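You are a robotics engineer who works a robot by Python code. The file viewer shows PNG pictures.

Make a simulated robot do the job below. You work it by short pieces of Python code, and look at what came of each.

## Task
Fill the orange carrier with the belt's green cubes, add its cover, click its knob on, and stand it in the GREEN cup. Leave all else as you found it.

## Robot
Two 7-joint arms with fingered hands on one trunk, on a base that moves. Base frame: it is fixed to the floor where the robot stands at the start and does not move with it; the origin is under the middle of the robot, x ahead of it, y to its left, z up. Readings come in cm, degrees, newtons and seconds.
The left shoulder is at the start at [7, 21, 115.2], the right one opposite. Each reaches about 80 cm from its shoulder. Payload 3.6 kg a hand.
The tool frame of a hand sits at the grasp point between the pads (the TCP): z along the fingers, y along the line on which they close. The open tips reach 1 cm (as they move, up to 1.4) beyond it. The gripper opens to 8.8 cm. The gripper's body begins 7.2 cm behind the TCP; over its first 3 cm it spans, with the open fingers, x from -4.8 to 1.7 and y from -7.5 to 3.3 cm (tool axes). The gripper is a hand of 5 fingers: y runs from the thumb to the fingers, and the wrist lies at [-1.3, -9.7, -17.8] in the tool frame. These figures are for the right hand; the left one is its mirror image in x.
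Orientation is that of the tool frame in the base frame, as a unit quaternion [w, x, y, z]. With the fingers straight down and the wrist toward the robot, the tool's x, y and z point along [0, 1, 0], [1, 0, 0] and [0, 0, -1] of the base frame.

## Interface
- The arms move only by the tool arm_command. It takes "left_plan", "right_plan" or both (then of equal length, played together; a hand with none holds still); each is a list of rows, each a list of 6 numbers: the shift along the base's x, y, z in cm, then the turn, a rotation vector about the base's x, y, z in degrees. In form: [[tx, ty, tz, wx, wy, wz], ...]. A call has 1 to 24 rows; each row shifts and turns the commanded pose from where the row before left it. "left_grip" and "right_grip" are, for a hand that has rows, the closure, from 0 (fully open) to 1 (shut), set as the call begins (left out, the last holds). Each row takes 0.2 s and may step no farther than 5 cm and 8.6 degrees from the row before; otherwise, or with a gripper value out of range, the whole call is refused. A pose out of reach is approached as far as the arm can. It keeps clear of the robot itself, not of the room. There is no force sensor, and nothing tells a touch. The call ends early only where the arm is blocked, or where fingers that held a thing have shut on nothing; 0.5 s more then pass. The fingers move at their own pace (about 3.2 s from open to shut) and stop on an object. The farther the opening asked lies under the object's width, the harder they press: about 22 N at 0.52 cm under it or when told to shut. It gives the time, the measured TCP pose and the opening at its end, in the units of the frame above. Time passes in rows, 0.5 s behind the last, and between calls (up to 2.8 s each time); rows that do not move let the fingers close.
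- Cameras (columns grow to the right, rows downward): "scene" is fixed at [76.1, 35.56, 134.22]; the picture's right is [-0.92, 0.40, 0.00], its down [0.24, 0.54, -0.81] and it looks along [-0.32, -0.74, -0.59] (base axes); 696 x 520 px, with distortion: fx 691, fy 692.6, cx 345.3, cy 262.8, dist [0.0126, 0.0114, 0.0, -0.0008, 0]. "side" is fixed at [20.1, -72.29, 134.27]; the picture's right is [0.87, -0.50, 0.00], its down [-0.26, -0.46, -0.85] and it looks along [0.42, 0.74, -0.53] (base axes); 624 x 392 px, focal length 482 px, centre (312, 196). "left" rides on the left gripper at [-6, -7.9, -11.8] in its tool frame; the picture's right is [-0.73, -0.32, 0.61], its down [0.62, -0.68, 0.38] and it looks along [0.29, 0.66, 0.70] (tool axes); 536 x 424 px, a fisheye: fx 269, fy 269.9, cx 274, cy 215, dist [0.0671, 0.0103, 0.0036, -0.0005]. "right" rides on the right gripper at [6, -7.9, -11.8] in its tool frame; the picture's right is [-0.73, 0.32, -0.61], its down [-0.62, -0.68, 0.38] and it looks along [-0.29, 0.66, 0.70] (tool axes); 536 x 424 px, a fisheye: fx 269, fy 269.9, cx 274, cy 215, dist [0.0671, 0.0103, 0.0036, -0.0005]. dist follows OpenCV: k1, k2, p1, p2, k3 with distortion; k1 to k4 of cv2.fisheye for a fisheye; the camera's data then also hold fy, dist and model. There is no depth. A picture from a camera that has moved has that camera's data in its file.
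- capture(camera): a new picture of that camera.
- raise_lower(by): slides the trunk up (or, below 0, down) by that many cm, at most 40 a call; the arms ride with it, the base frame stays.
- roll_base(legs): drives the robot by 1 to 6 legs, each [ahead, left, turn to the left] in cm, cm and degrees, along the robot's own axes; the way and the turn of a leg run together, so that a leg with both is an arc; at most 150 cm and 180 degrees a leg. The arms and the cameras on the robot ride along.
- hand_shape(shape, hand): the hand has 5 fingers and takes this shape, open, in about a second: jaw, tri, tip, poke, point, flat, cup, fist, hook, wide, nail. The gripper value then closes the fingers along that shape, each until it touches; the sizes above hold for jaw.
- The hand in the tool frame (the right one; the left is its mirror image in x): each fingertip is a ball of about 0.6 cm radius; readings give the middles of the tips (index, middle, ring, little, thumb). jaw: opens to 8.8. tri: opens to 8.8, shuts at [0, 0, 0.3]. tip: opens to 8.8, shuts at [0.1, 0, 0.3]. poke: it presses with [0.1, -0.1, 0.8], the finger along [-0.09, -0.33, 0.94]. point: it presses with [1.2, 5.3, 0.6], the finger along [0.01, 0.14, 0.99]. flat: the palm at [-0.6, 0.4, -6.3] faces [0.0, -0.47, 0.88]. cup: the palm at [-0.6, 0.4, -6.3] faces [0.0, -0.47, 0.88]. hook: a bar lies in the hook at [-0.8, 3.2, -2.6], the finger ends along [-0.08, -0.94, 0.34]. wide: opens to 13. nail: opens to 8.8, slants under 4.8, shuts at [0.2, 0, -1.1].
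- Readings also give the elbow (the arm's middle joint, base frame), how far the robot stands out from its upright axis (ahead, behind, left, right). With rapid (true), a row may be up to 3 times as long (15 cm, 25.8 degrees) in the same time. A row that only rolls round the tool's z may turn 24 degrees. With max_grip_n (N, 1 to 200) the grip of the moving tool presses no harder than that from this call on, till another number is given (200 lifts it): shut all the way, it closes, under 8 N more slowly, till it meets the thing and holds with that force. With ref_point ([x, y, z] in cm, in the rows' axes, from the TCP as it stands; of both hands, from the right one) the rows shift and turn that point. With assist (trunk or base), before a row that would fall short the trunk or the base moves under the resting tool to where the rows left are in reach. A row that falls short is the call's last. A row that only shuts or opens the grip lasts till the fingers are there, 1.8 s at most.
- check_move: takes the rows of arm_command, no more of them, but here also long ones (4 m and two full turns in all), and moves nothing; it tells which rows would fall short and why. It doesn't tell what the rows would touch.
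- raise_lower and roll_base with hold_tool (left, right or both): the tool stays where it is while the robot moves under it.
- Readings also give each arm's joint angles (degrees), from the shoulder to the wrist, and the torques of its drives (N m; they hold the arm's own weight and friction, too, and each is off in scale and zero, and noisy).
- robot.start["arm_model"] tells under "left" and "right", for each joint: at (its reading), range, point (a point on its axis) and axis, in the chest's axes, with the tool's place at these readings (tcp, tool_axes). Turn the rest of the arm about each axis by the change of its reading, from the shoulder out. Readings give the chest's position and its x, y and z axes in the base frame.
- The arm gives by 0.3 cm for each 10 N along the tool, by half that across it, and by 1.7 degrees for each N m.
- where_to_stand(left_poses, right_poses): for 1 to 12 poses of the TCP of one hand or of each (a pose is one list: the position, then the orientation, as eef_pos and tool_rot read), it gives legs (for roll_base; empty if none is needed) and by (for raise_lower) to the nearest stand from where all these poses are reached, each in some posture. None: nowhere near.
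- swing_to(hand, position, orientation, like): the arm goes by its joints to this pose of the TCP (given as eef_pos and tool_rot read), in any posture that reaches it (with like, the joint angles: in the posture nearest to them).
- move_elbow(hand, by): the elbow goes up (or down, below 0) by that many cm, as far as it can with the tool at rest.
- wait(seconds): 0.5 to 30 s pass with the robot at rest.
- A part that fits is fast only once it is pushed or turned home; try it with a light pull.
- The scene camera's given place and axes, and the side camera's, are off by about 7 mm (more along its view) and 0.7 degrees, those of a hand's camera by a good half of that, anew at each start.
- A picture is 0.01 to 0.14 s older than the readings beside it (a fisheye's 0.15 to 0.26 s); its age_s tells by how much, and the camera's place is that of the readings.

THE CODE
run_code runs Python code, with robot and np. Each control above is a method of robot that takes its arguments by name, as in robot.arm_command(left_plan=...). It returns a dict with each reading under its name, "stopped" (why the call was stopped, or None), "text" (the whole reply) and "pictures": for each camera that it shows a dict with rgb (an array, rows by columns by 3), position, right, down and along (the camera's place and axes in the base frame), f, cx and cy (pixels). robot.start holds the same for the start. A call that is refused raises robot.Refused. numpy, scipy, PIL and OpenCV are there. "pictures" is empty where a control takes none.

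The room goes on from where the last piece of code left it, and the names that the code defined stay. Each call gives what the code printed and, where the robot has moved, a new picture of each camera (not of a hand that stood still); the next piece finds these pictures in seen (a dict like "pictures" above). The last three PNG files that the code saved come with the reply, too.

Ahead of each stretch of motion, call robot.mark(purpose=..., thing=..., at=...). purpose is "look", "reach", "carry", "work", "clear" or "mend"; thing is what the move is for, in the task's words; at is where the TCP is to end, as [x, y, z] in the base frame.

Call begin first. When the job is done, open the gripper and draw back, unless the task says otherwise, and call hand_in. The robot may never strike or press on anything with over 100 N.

Request:
begin()

```text
The code runs in /workdir/runs/start0.
t: 0.0
left_eef_pos: [56.89, -1.52, 113.29]
left_tool_rot: [-0.001, 0.707, 0.708, 0.0]
left_opening: 8.76
left_shape: jaw
left_fingertips: [[-0.54, 4.84, 0.18], [0.93, 4.96, 0.38], [2.29, 5.09, 0.0], [3.61, 4.79, -1.6], [0.0, -5.0, 0.04]]
left_joint angles: [115.9, 15.0, -95.5, 85.3, 79.8, -80.9, 71.6]
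left_joint torques: [15.74, 0.75, 5.76, -1.6, -0.57, 0.11, -0.05]
left_elbow: [34.28, 26.45, 128.31]
right_eef_pos: [32.29, -29.09, 80.63]
right_tool_rot: [-0.001, 0.707, 0.707, -0.001]
right_opening: 8.74
right_shape: jaw
right_fingertips: [[0.48, 4.92, 0.12], [-0.93, 4.98, 0.3], [-2.31, 4.97, 0.01], [-3.56, 4.8, -1.59], [0.02, -4.99, 0.08]]
right_joint angles: [-34.6, 31.8, 13.4, 143.1, 23.7, -71.5, 18.6]
right_joint torques: [0.4, 3.97, 2.94, 3.66, -0.16, 0.62, 0.02]
right_elbow: [-5.44, -37.65, 92.32]
trunk travel left (down, up): [-68.8, 25.2]
robot x, y, heading: [0.01, -0.16, -0.1]
stands out: [63.2, 26.7, 32.4, 45.1]
chest position: [0.19, -0.15, 115.23]
chest axes: [[1.0, 0.0, -0.0019], [0.0, 1.0, 0.0009], [0.0019, -0.0009, 1.0]]
at 0 s; pictures: scene, right, left, side
```

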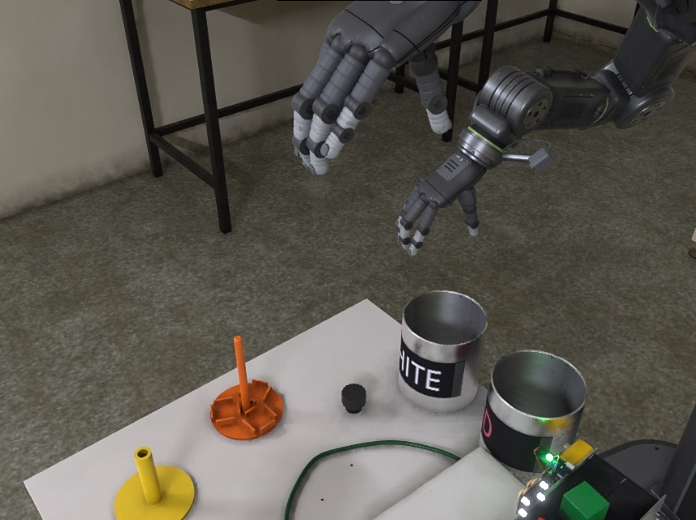

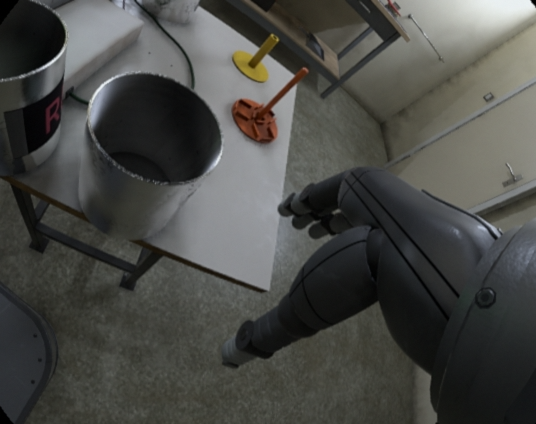

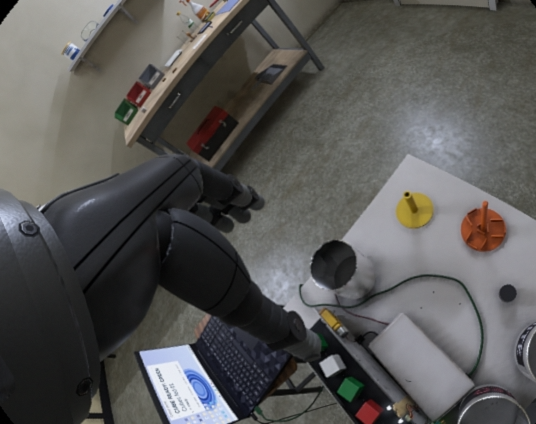

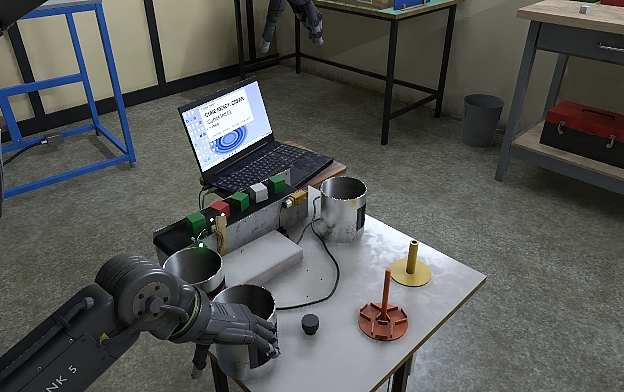

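```python
from PIL import Image
import cv2
S=robot.start
print(S.keys())
print(S['arm_model'])
for k,p in S['pictures'].items():
    print(k,{a:(b if a!='rgb' else b.shape) for a,b in p.items()})
    Image.fromarray(p['rgb']).save(f's_{k}.png')
def crop(p,box,sc,name):
    im=Image.fromarray(p['rgb'] if isinstance(p,dict) else p).crop(box)
    im=im.resize((im.width*sc,im.height*sc),Image.BICUBIC); im.save(name)
crop(S['pictures']['side'],(140,60,500,392),4,'a.png')
crop(S['pictures']['scene'],(90,300,400,520),4,'b.png')
crop(S['pictures']['left'],(270,150,536,424),4,'c.png')
```

```text
dict_keys(['stopped', 'text', 't', 'left_eef_pos', 'left_tool_rot', 'left_opening', 'left_shape', 'left_fingertips', 'left_joint angles', 'left_joint torques', 'left_elbow', 'right_eef_pos', 'right_tool_rot', 'right_opening', 'right_shape', 'right_fingertips', 'right_joint angles', 'right_joint torques', 'right_elbow', 'trunk travel left (down, up)', 'robot x, y, heading', 'stands out', 'chest position', 'chest axes', 'pictures', 'arm_model'])
{'left': {'at': [115.92, 14.99, -95.51, 85.28, 79.85, -80.86, 71.61], 'range': [[-66.0, 170.0], [-23.0, 147.0], [-147.0, 147.0], [2.0, 144.0], [-164.0, 164.0], [-81.0, 81.0], [-172.0, 172.0]], 'point': [[6.79, 14.34, 0.01], [6.79, 21.13, 0.01], [14.78, 23.52, 3.91], [34.21, 26.28, 13.08], [39.87, 18.53, 14.88], [46.68, -0.02, 16.12], [50.01, -0.02, 11.74]], 'axis': [[0.0, -1.0, 0.0009], [-0.4387, 0.0008, 0.8986], [-0.868, -0.2591, -0.4235], [0.4144, 0.0919, -0.9055], [-0.3441, 0.9369, -0.0624], [-0.7563, -0.3159, -0.5729], [-0.604, 0.0007, 0.797]], 'slides': [False, False, False, False, False, False, False], 'tcp': [56.42, -1.3, -1.64], 'tool_axes': [[0.0, 1.0, -0.0009], [1.0, 0.0, 0.0027], [0.0027, -0.0009, -1.0]]}, 'right': {'at': [-34.57, 31.81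, 13.35, 143.14, 23.68, -71.55, 18.64], 'range': [[-66.0, 170.0], [-23.0, 147.0], [-147.0, 147.0], [2.0, 144.0], [-164.0, 164.0], [-81.0, 81.0], [-172.0, 172.0]], 'point': [[6.79, -14.13, 0.04], [6.79, -20.92, 0.05], [2.36, -25.78, -6.4], [-5.43, -37.69, -22.74], [4.21, -36.23, -22.31], [22.18, -30.21, -16.56], [25.5, -30.21, -20.94]], 'axis': [[0.0, -1.0, 0.0009], [-0.8245, 0.0005, 0.5659], [-0.4809, -0.5278, -0.7001], [0.0998, -0.8263, 0.5543], [0.9073, 0.3043, 0.2902], [0.2555, -0.9471, 0.1944], [0.604, -0.0006, -0.797]], 'slides': [False, False, False, False, False, False, False], 'tcp': [31.92, -28.96, -34.32], 'tool_axes': [[-0.0008, 1.0, -0.0013], [1.0, 0.0008, 0.0028], [0.0028, -0.0013, -1.0]]}}
scene {'position': array([ 76.1 ,  35.56, 134.22]), 'right': array([-0.9151,  0.4033,  0.    ]), 'down': array([ 0.2391,  0.5425, -0.8053]), 'along': array([-0.3248, -0.7369, -0.5929]), 'f': 691.0, 'cx': 345.3, 'cy': 262.8, 'fy': 692.6, 'dist': array([ 0.0126,  0.0114,  0.    , -0.0008,  0.    ]), 'model': 'radial', 'age_s': 0.028, 'rgb': (520, 696, 3)}
right {'position': array([ 24.28, -23.31,  92.33]), 'right': array([ 0.3227, -0.7264,  0.6069]), 'down': array([-0.6813, -0.6233, -0.3837]), 'along': array([ 0.657 , -0.2897, -0.6961]), 'f': 269.0, 'cx': 274.0, 'cy': 215.0, 'fy': 269.9, 'dist': array([ 0.0671,  0.0103,  0.0036, -0.0005]), 'model': 'fisheye', 'age_s': 0.157, 'rgb': (424, 536, 3)}
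left {'position': array([ 48.88,  -7.5 , 125.22]), 'right': array([-0.3224, -0.7255, -0.6081]), 'down': array([-0.6819,  0.6235, -0.3824]), 'along': array([ 0.6565,  0.2913, -0.6958]), 'f': 269.0, 'cx': 274.0, 'cy': 215.0, 'fy': 269.9, 'dist': array([ 0.0671,  0.0103,  0.0036, -0.0005]), 'model': 'fisheye', 'age_s': 0.217, 'rgb': (424, 536, 3)}
side {'position': array([ 20.1 , -72.29, 134.27]), 'right': array([ 0.8667, -0.4988,  0.    ]), 'down': array([-0.2632, -0.4573, -0.8495]), 'along': array([ 0.4237,  0.7362, -0.5276]), 'f': 481.5, 'cx': 312.0, 'cy': 196.0, 'age_s': 0.051, 'rgb': (392, 624, 3)}
at 0 s; pictures: a.png, b.png, c.png
```

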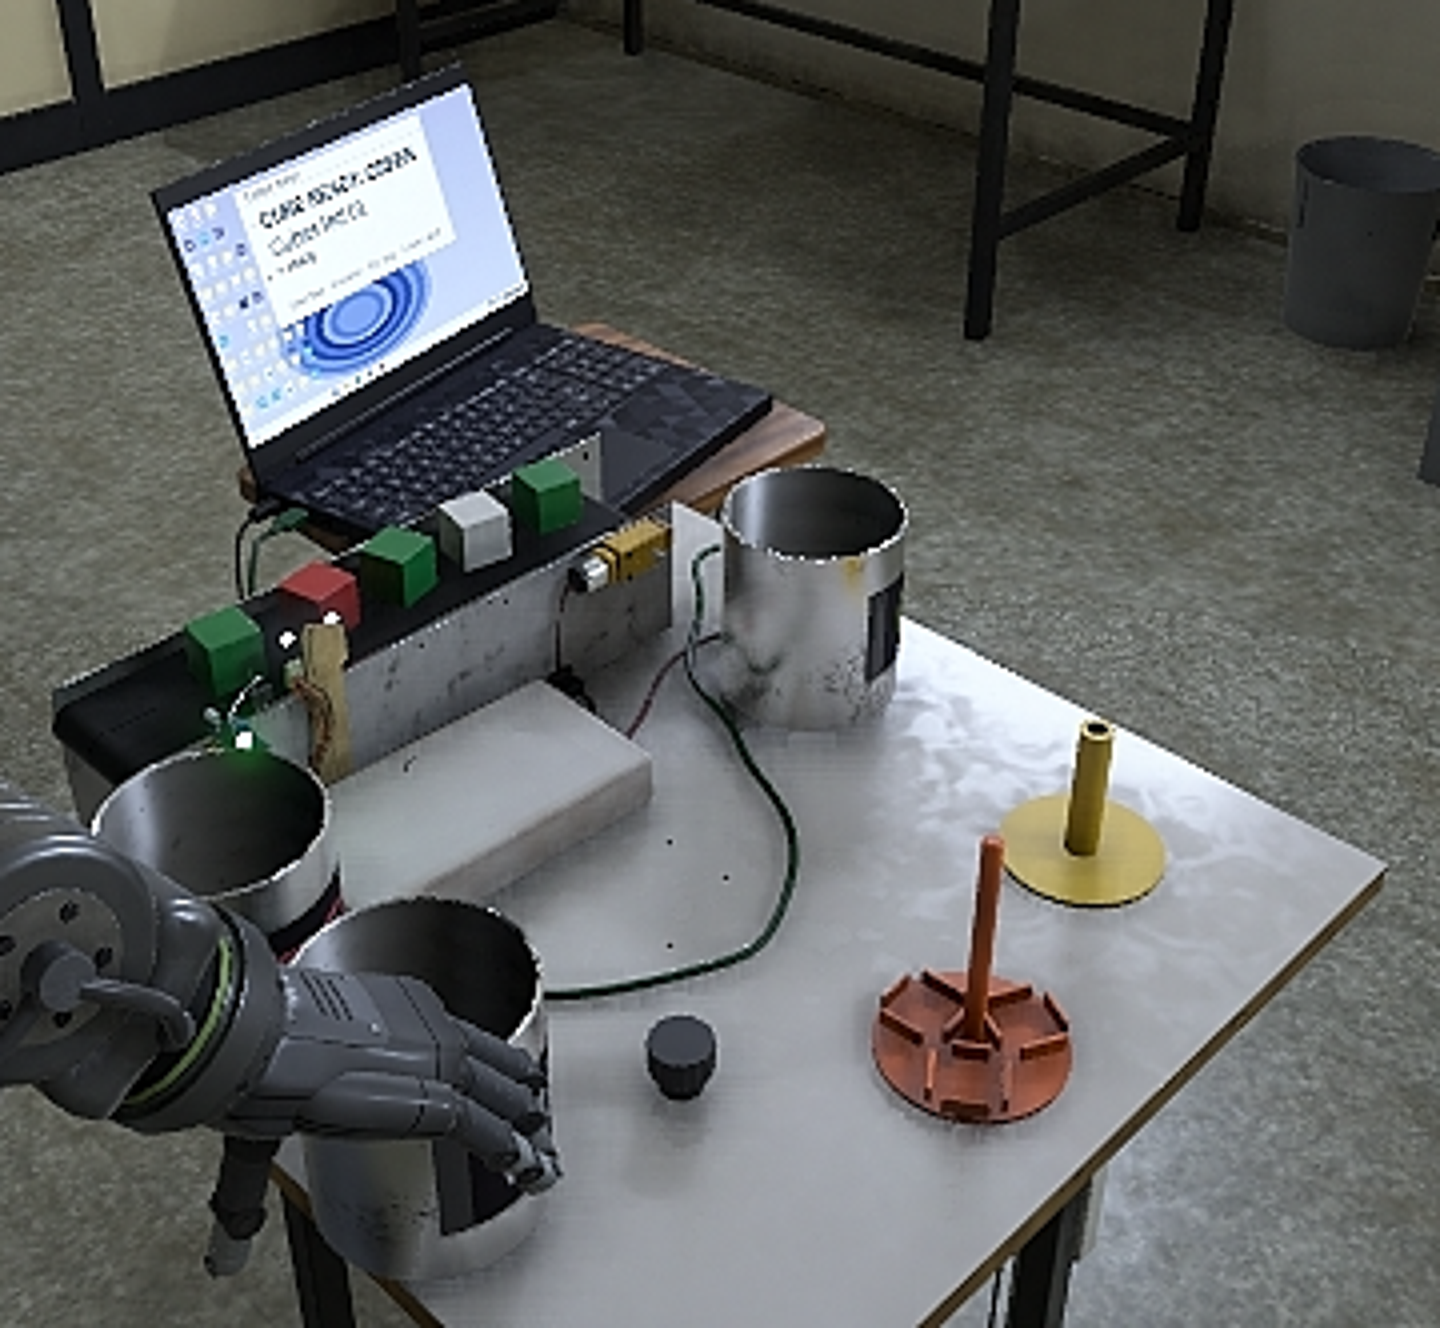

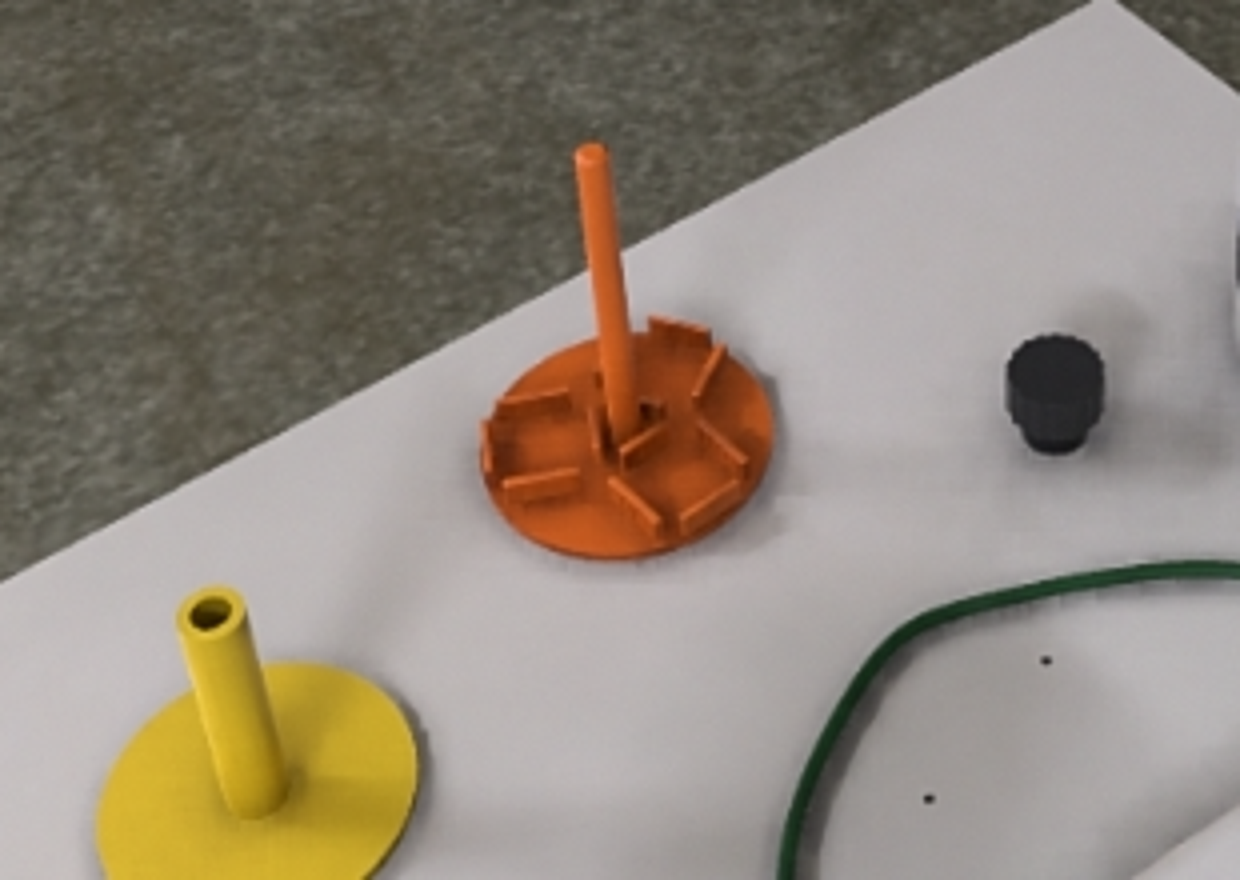

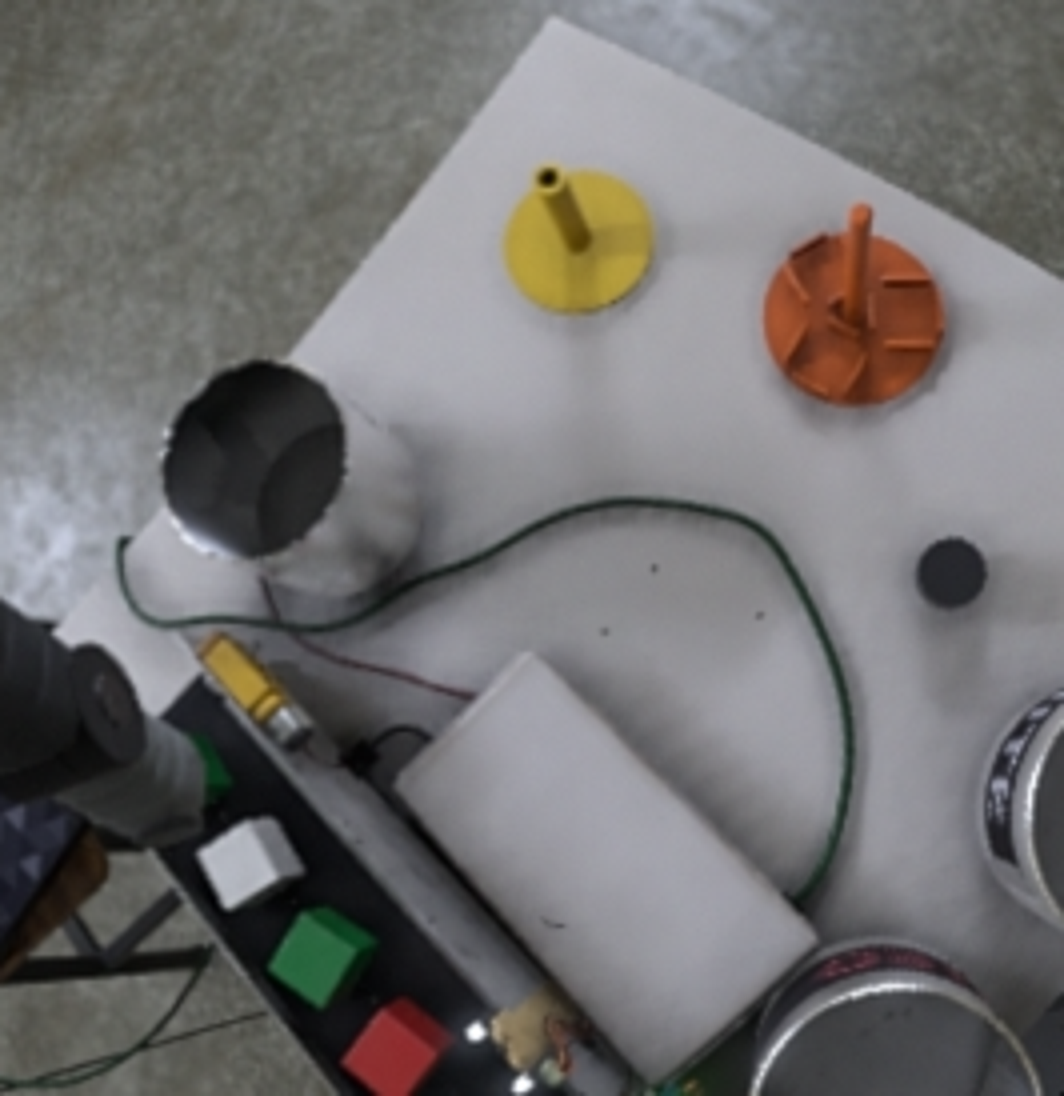

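```python
from scipy.spatial.transform import Rotation as Rot
from scipy.optimize import least_squares
from PIL import ImageDraw
def camR(p): return np.array([p['right'],p['down'],p['along']],float)
def proj(p,X):
    X=np.atleast_2d(np.array(X,float)); c=(X-p['position'])@camR(p).T
    fx=p['f']; fy=p.get('fy',fx); m=p.get('model')
    if m=='fisheye':
        r=np.hypot(c[:,0],c[:,1]); th=np.arctan2(r,c[:,2]); k=p['dist']
        td=th*(1+k[0]*th**2+k[1]*th**4+k[2]*th**6+k[3]*th**8)
        x=c[:,0]/np.maximum(r,1e-9)*td; y=c[:,1]/np.maximum(r,1e-9)*td
    else:
        x=c[:,0]/c[:,2]; y=c[:,1]/c[:,2]
        if m=='radial':
            k1,k2,p1,p2,k3=p['dist']; r2=x*x+y*y; g=1+k1*r2+k2*r2**2+k3*r2**3
            x,y=x*g+2*p1*x*y+p2*(r2+2*x*x), y*g+p1*(r2+2*y*y)+2*p2*x*y
    return np.stack([fx*x+p['cx'],fy*y+p['cy']],1)
def ray(p,uv):
    fx=p['f']; fy=p.get('fy',fx); m=p.get('model')
    x=(uv[0]-p['cx'])/fx; y=(uv[1]-p['cy'])/fy
    if m=='fisheye':
        td=np.hypot(x,y); th=td; k=p['dist']
        for _ in range(30): th=td/(1+k[0]*th**2+k[1]*th**4+k[2]*th**6+k[3]*th**8)
        d=np.array([x/td*np.sin(th),y/td*np.sin(th),np.cos(th)])
    else:
        if m=='radial':
            K=np.array([[fx,0,p['cx']],[0,fy,p['cy']],[0,0,1]])
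            x,y=cv2.undistortPoints(np.array([[uv]],float),K,np.array(p['dist']))[0,0]
        d=np.array([x,y,1.]); d/=np.linalg.norm(d)
    return camR(p).T@d
def onz(p,uv,z):
    d=ray(p,uv); return p['position']+d*(z-p['position'][2])/d[2]
def tri(obs):
    A=np.zeros((3,3)); b=np.zeros(3)
    for p,uv in obs:
        d=ray(p,uv); M=np.eye(3)-np.outer(d,d); A+=M; b+=M@p['position']
    X=np.linalg.solve(A,b)
    return X,[np.round(proj(p,X)[0]-uv,1) for p,uv in obs]
def zoom(p,box,sc,name,pts=None,lines=None,grid=10,gam=1.0):
    rgb=p['rgb'] if isinstance(p,dict) else p
    if gam!=1: rgb=(255*(rgb/255.)**gam).astype(np.uint8)
    im=Image.fromarray(rgb).crop(box); im=im.resize((im.width*sc,im.height*sc),Image.BICUBIC)
    d=ImageDraw.Draw(im)
    T=lambda u,v:((u-box[0]+.5)*sc,(v-box[1]+.5)*sc)
    if grid:
        for u in range(-(-box[0]//grid)*grid,box[2],grid):
            x=T(u,0)[0]; d.line([(x,0),(x,8)],fill=(0,255,255)); d.text((x+2,8),str(u),fill=(0,255,255))
            for v in range(-(-box[1]//grid)*grid,box[3],grid):
                x,y=T(u,v); d.ellipse([x-1,y-1,x+1,y+1],fill=(0,255,255))
        for v in range(-(-box[1]//grid)*grid,box[3],grid):
            y=T(0,v)[1]; d.line([(0,y),(8,y)],fill=(0,255,255)); d.text((10,y-4),str(v),fill=(0,255,255))
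    if pts is not None:
        for u,v in pts:
            x,y=T(u,v); d.ellipse([x-2,y-2,x+2,y+2],fill=(255,0,255))
    if lines is not None:
        for L in lines: d.line([T(*q) for q in L],fill=(255,0,255),width=1)
    im.save(name); return im
np.set_printoptions(precision=2,suppress=True)
P0=S['pictures']
zoom(P0['side'],(290,225,500,355),7,'a.png')
zoom(P0['right'],(190,10,330,160),8,'b.png')
zoom(P0['side'],(145,165,375,300),6,'c.png')
```

```text
at 0 s; pictures: a.png, b.png, c.png
```

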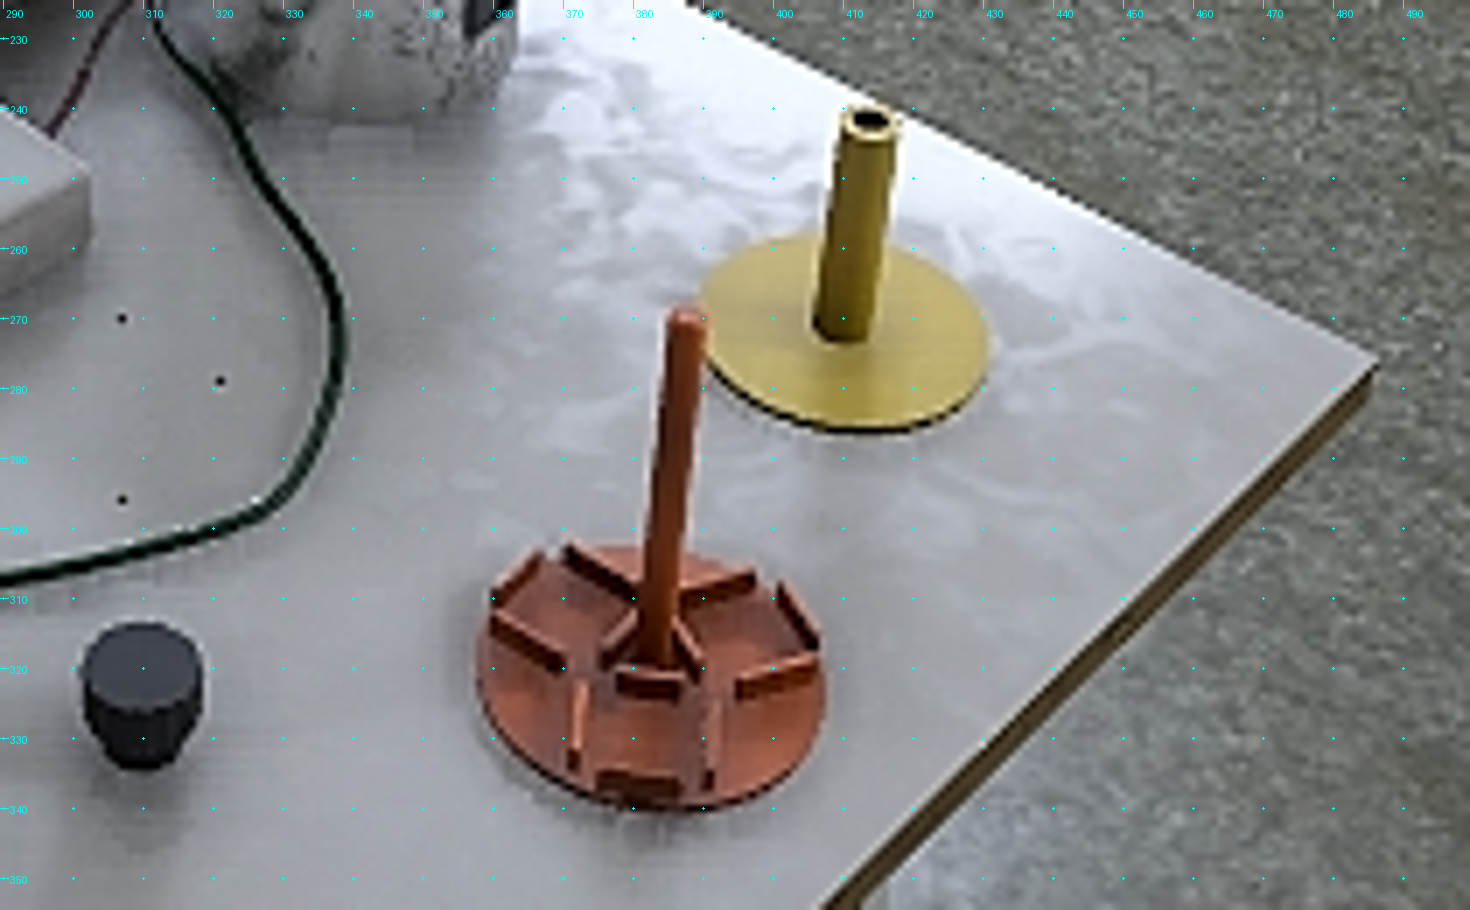

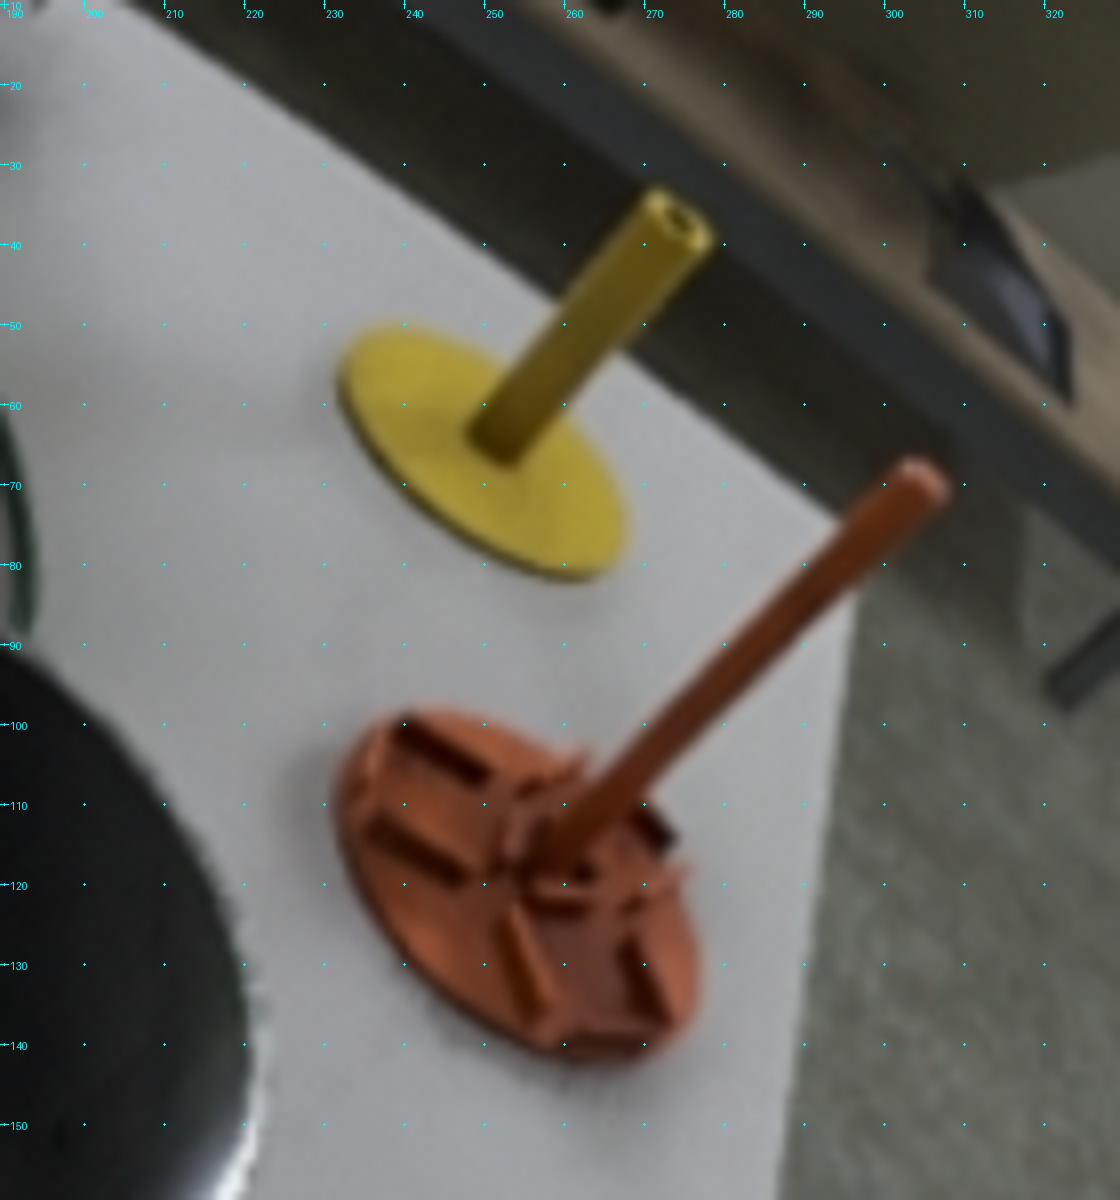

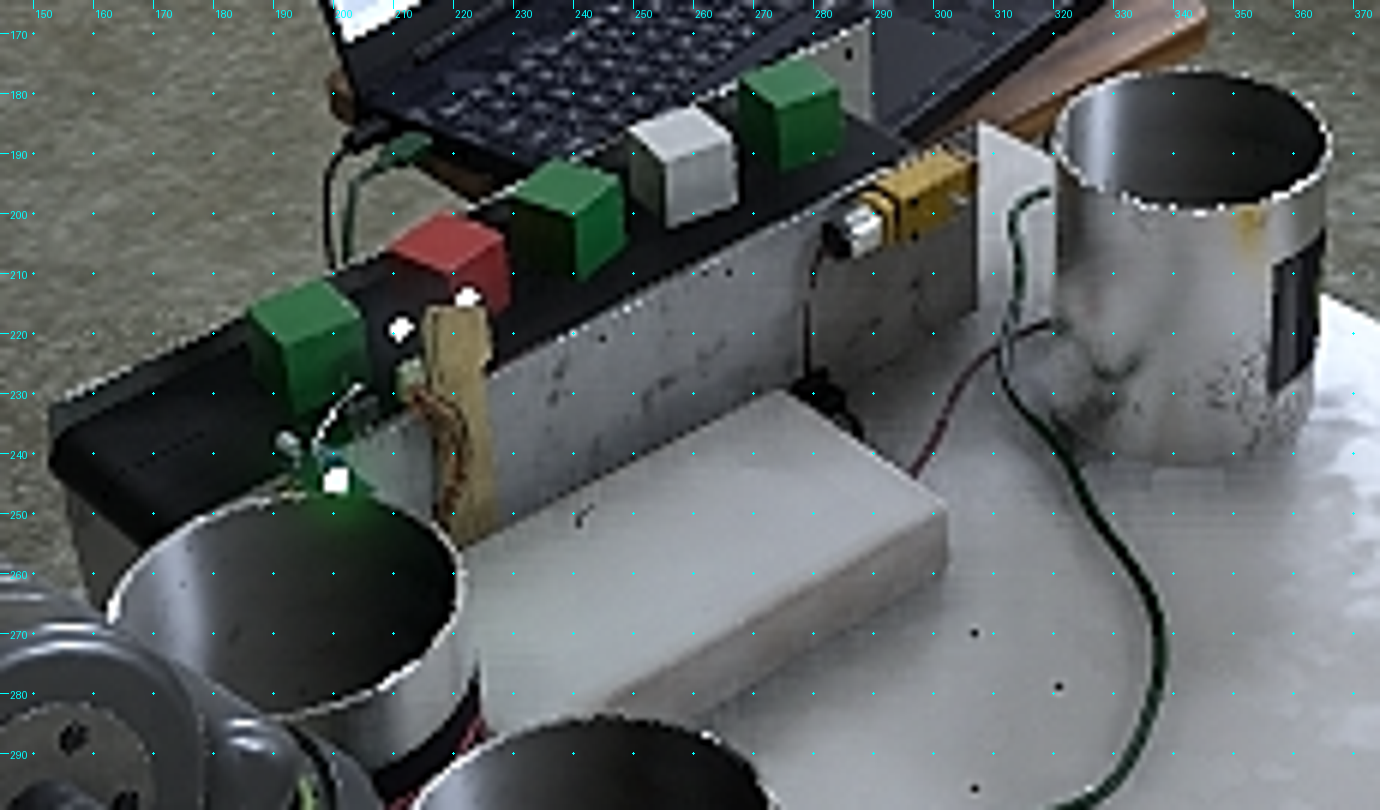

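```python
zoom(P0['scene'],(190,290,390,510),6,'a.png')
zoom(P0['left'],(385,145,530,320),8,'b.png')
zoom(P0['left'],(295,300,485,424),8,'c.png')
```

```text
at 0 s; pictures: a.png, b.png, c.png
```

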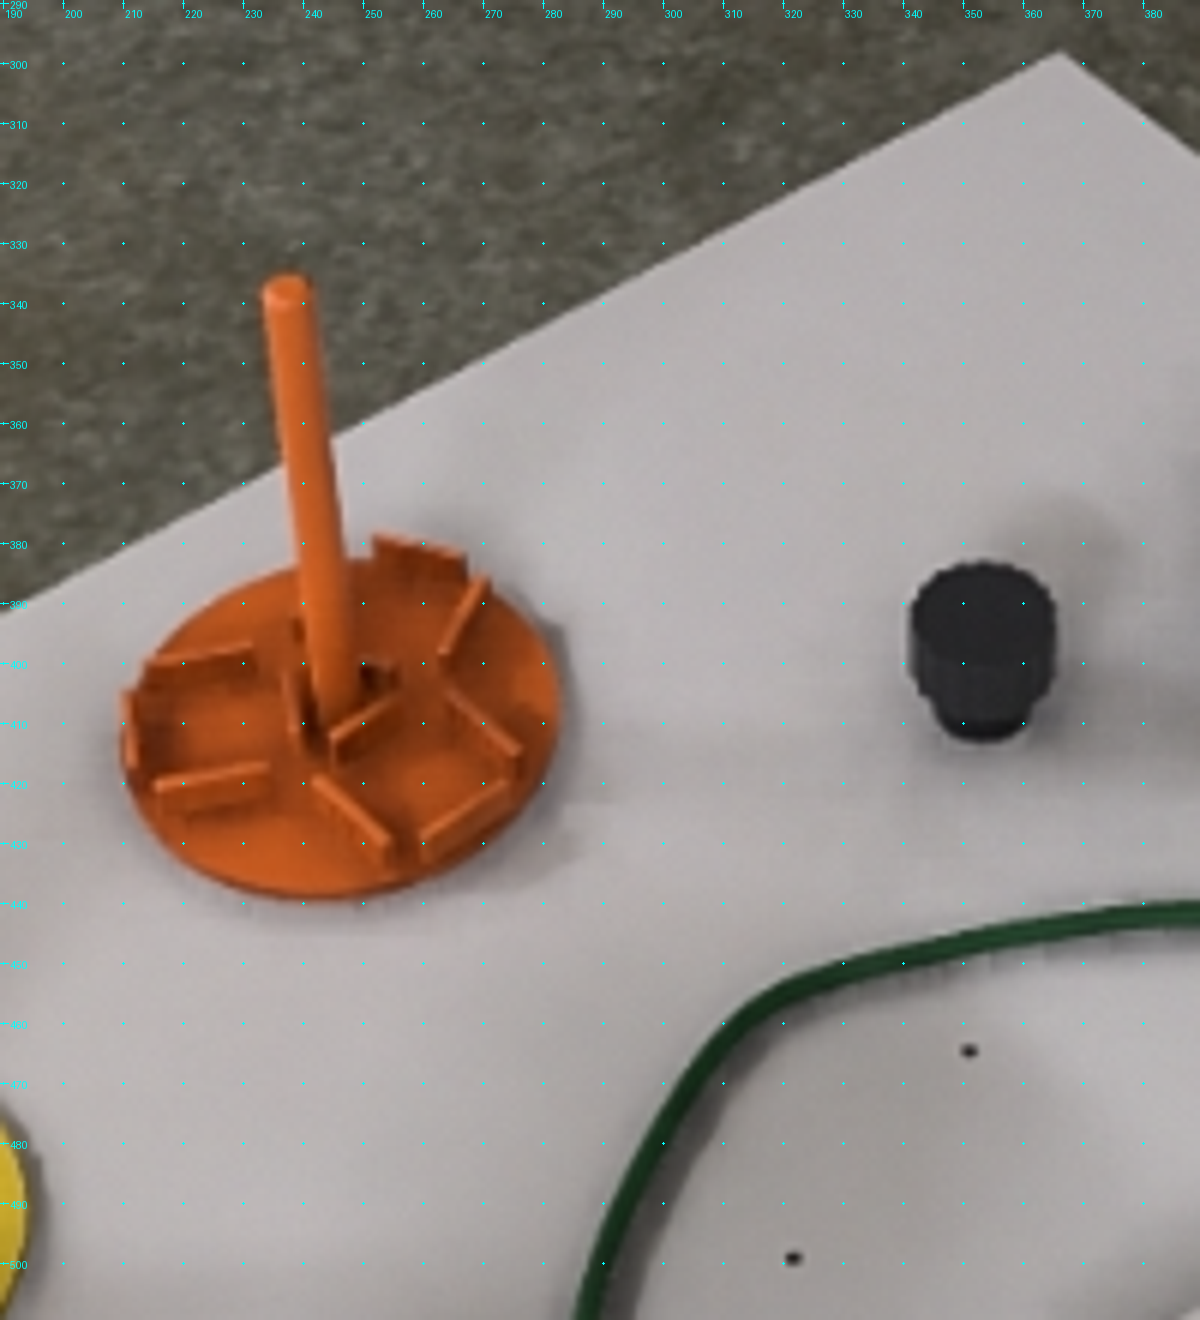

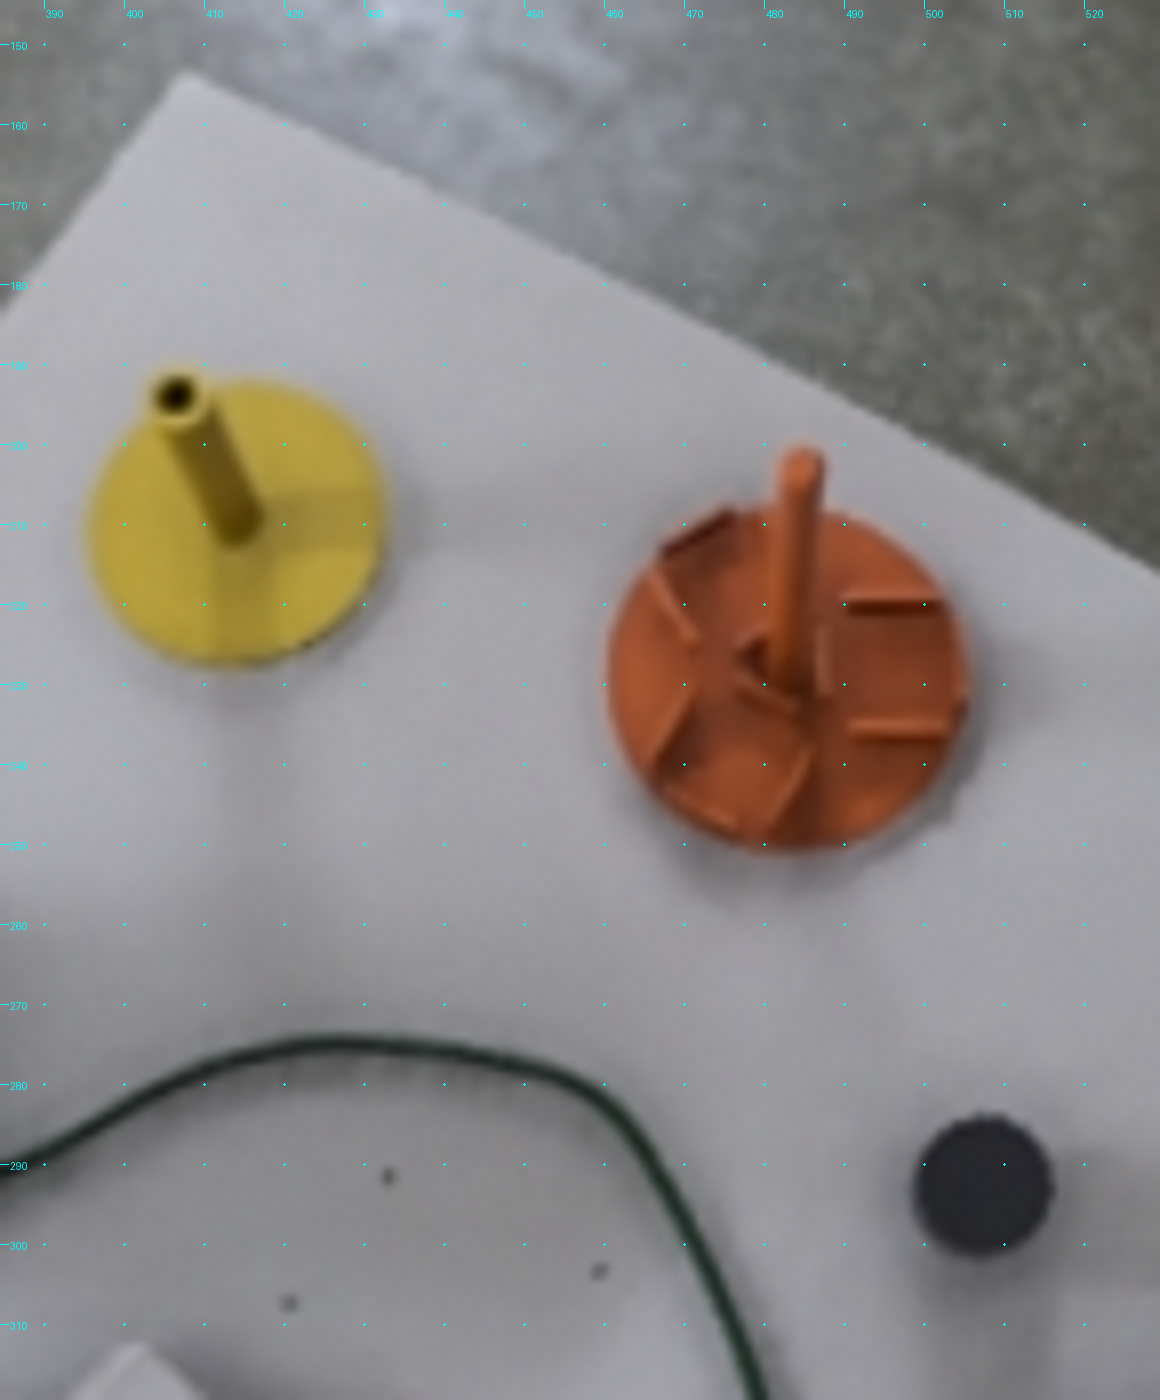

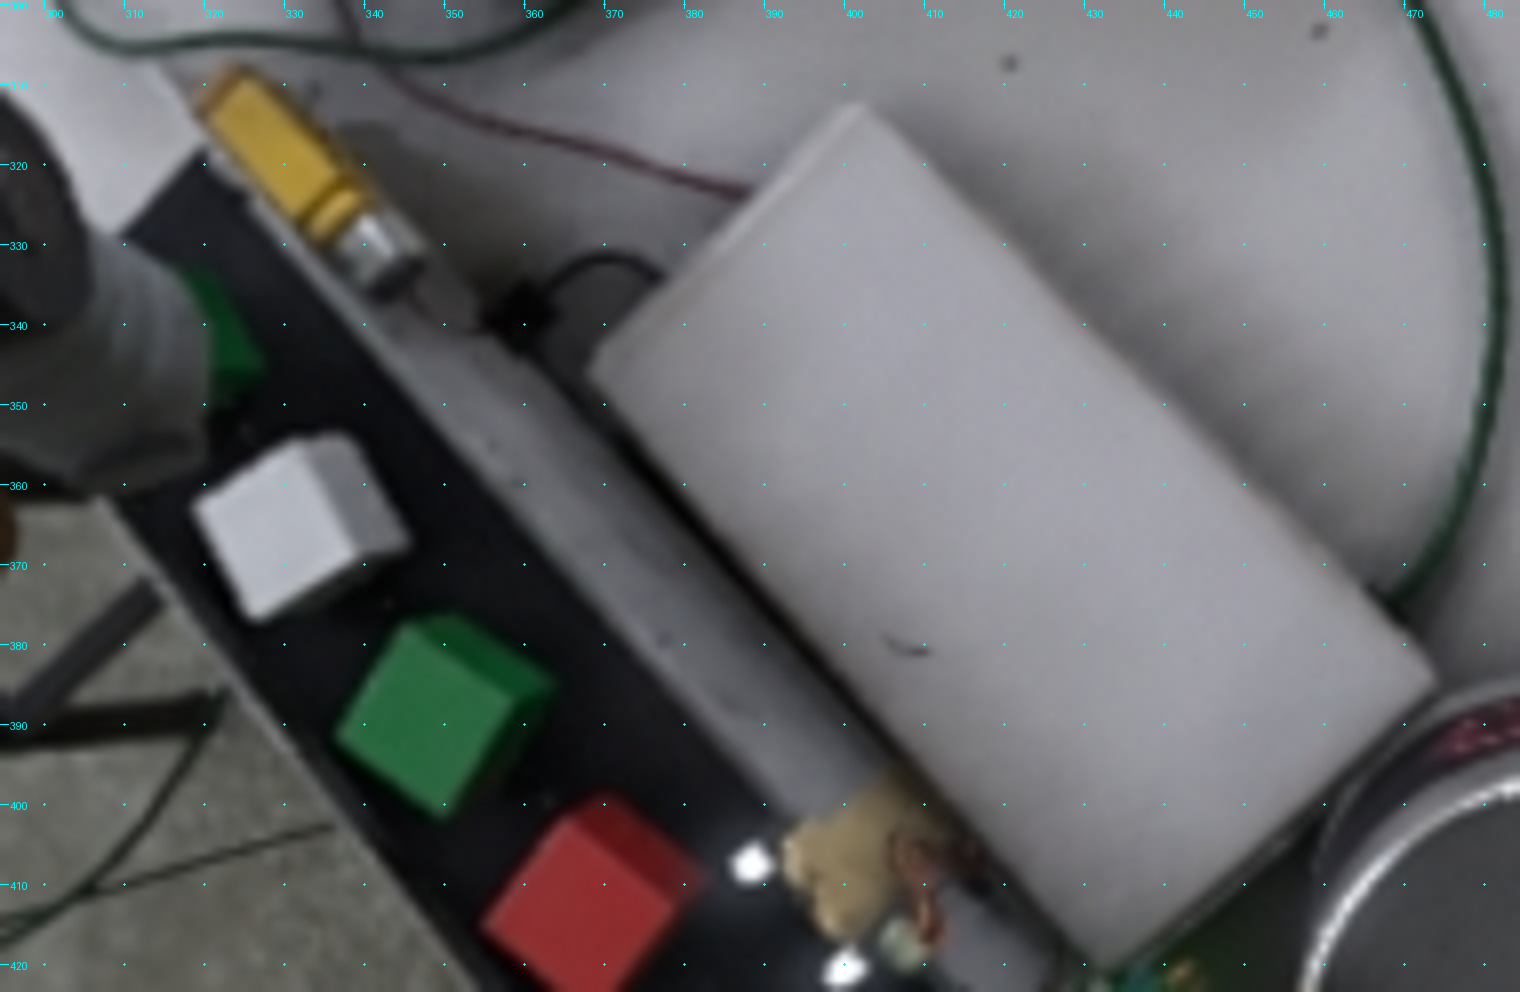

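```python
zoom(P0['scene'],(10,430,210,520),7,'a.png')
zoom(P0['scene'],(460,400,696,520),6,'b.png')
zoom(P0['right'],(0,0,300,310),4,'c.png',grid=20)
```

```text
at 0 s; pictures: a.png, b.png, c.png
```

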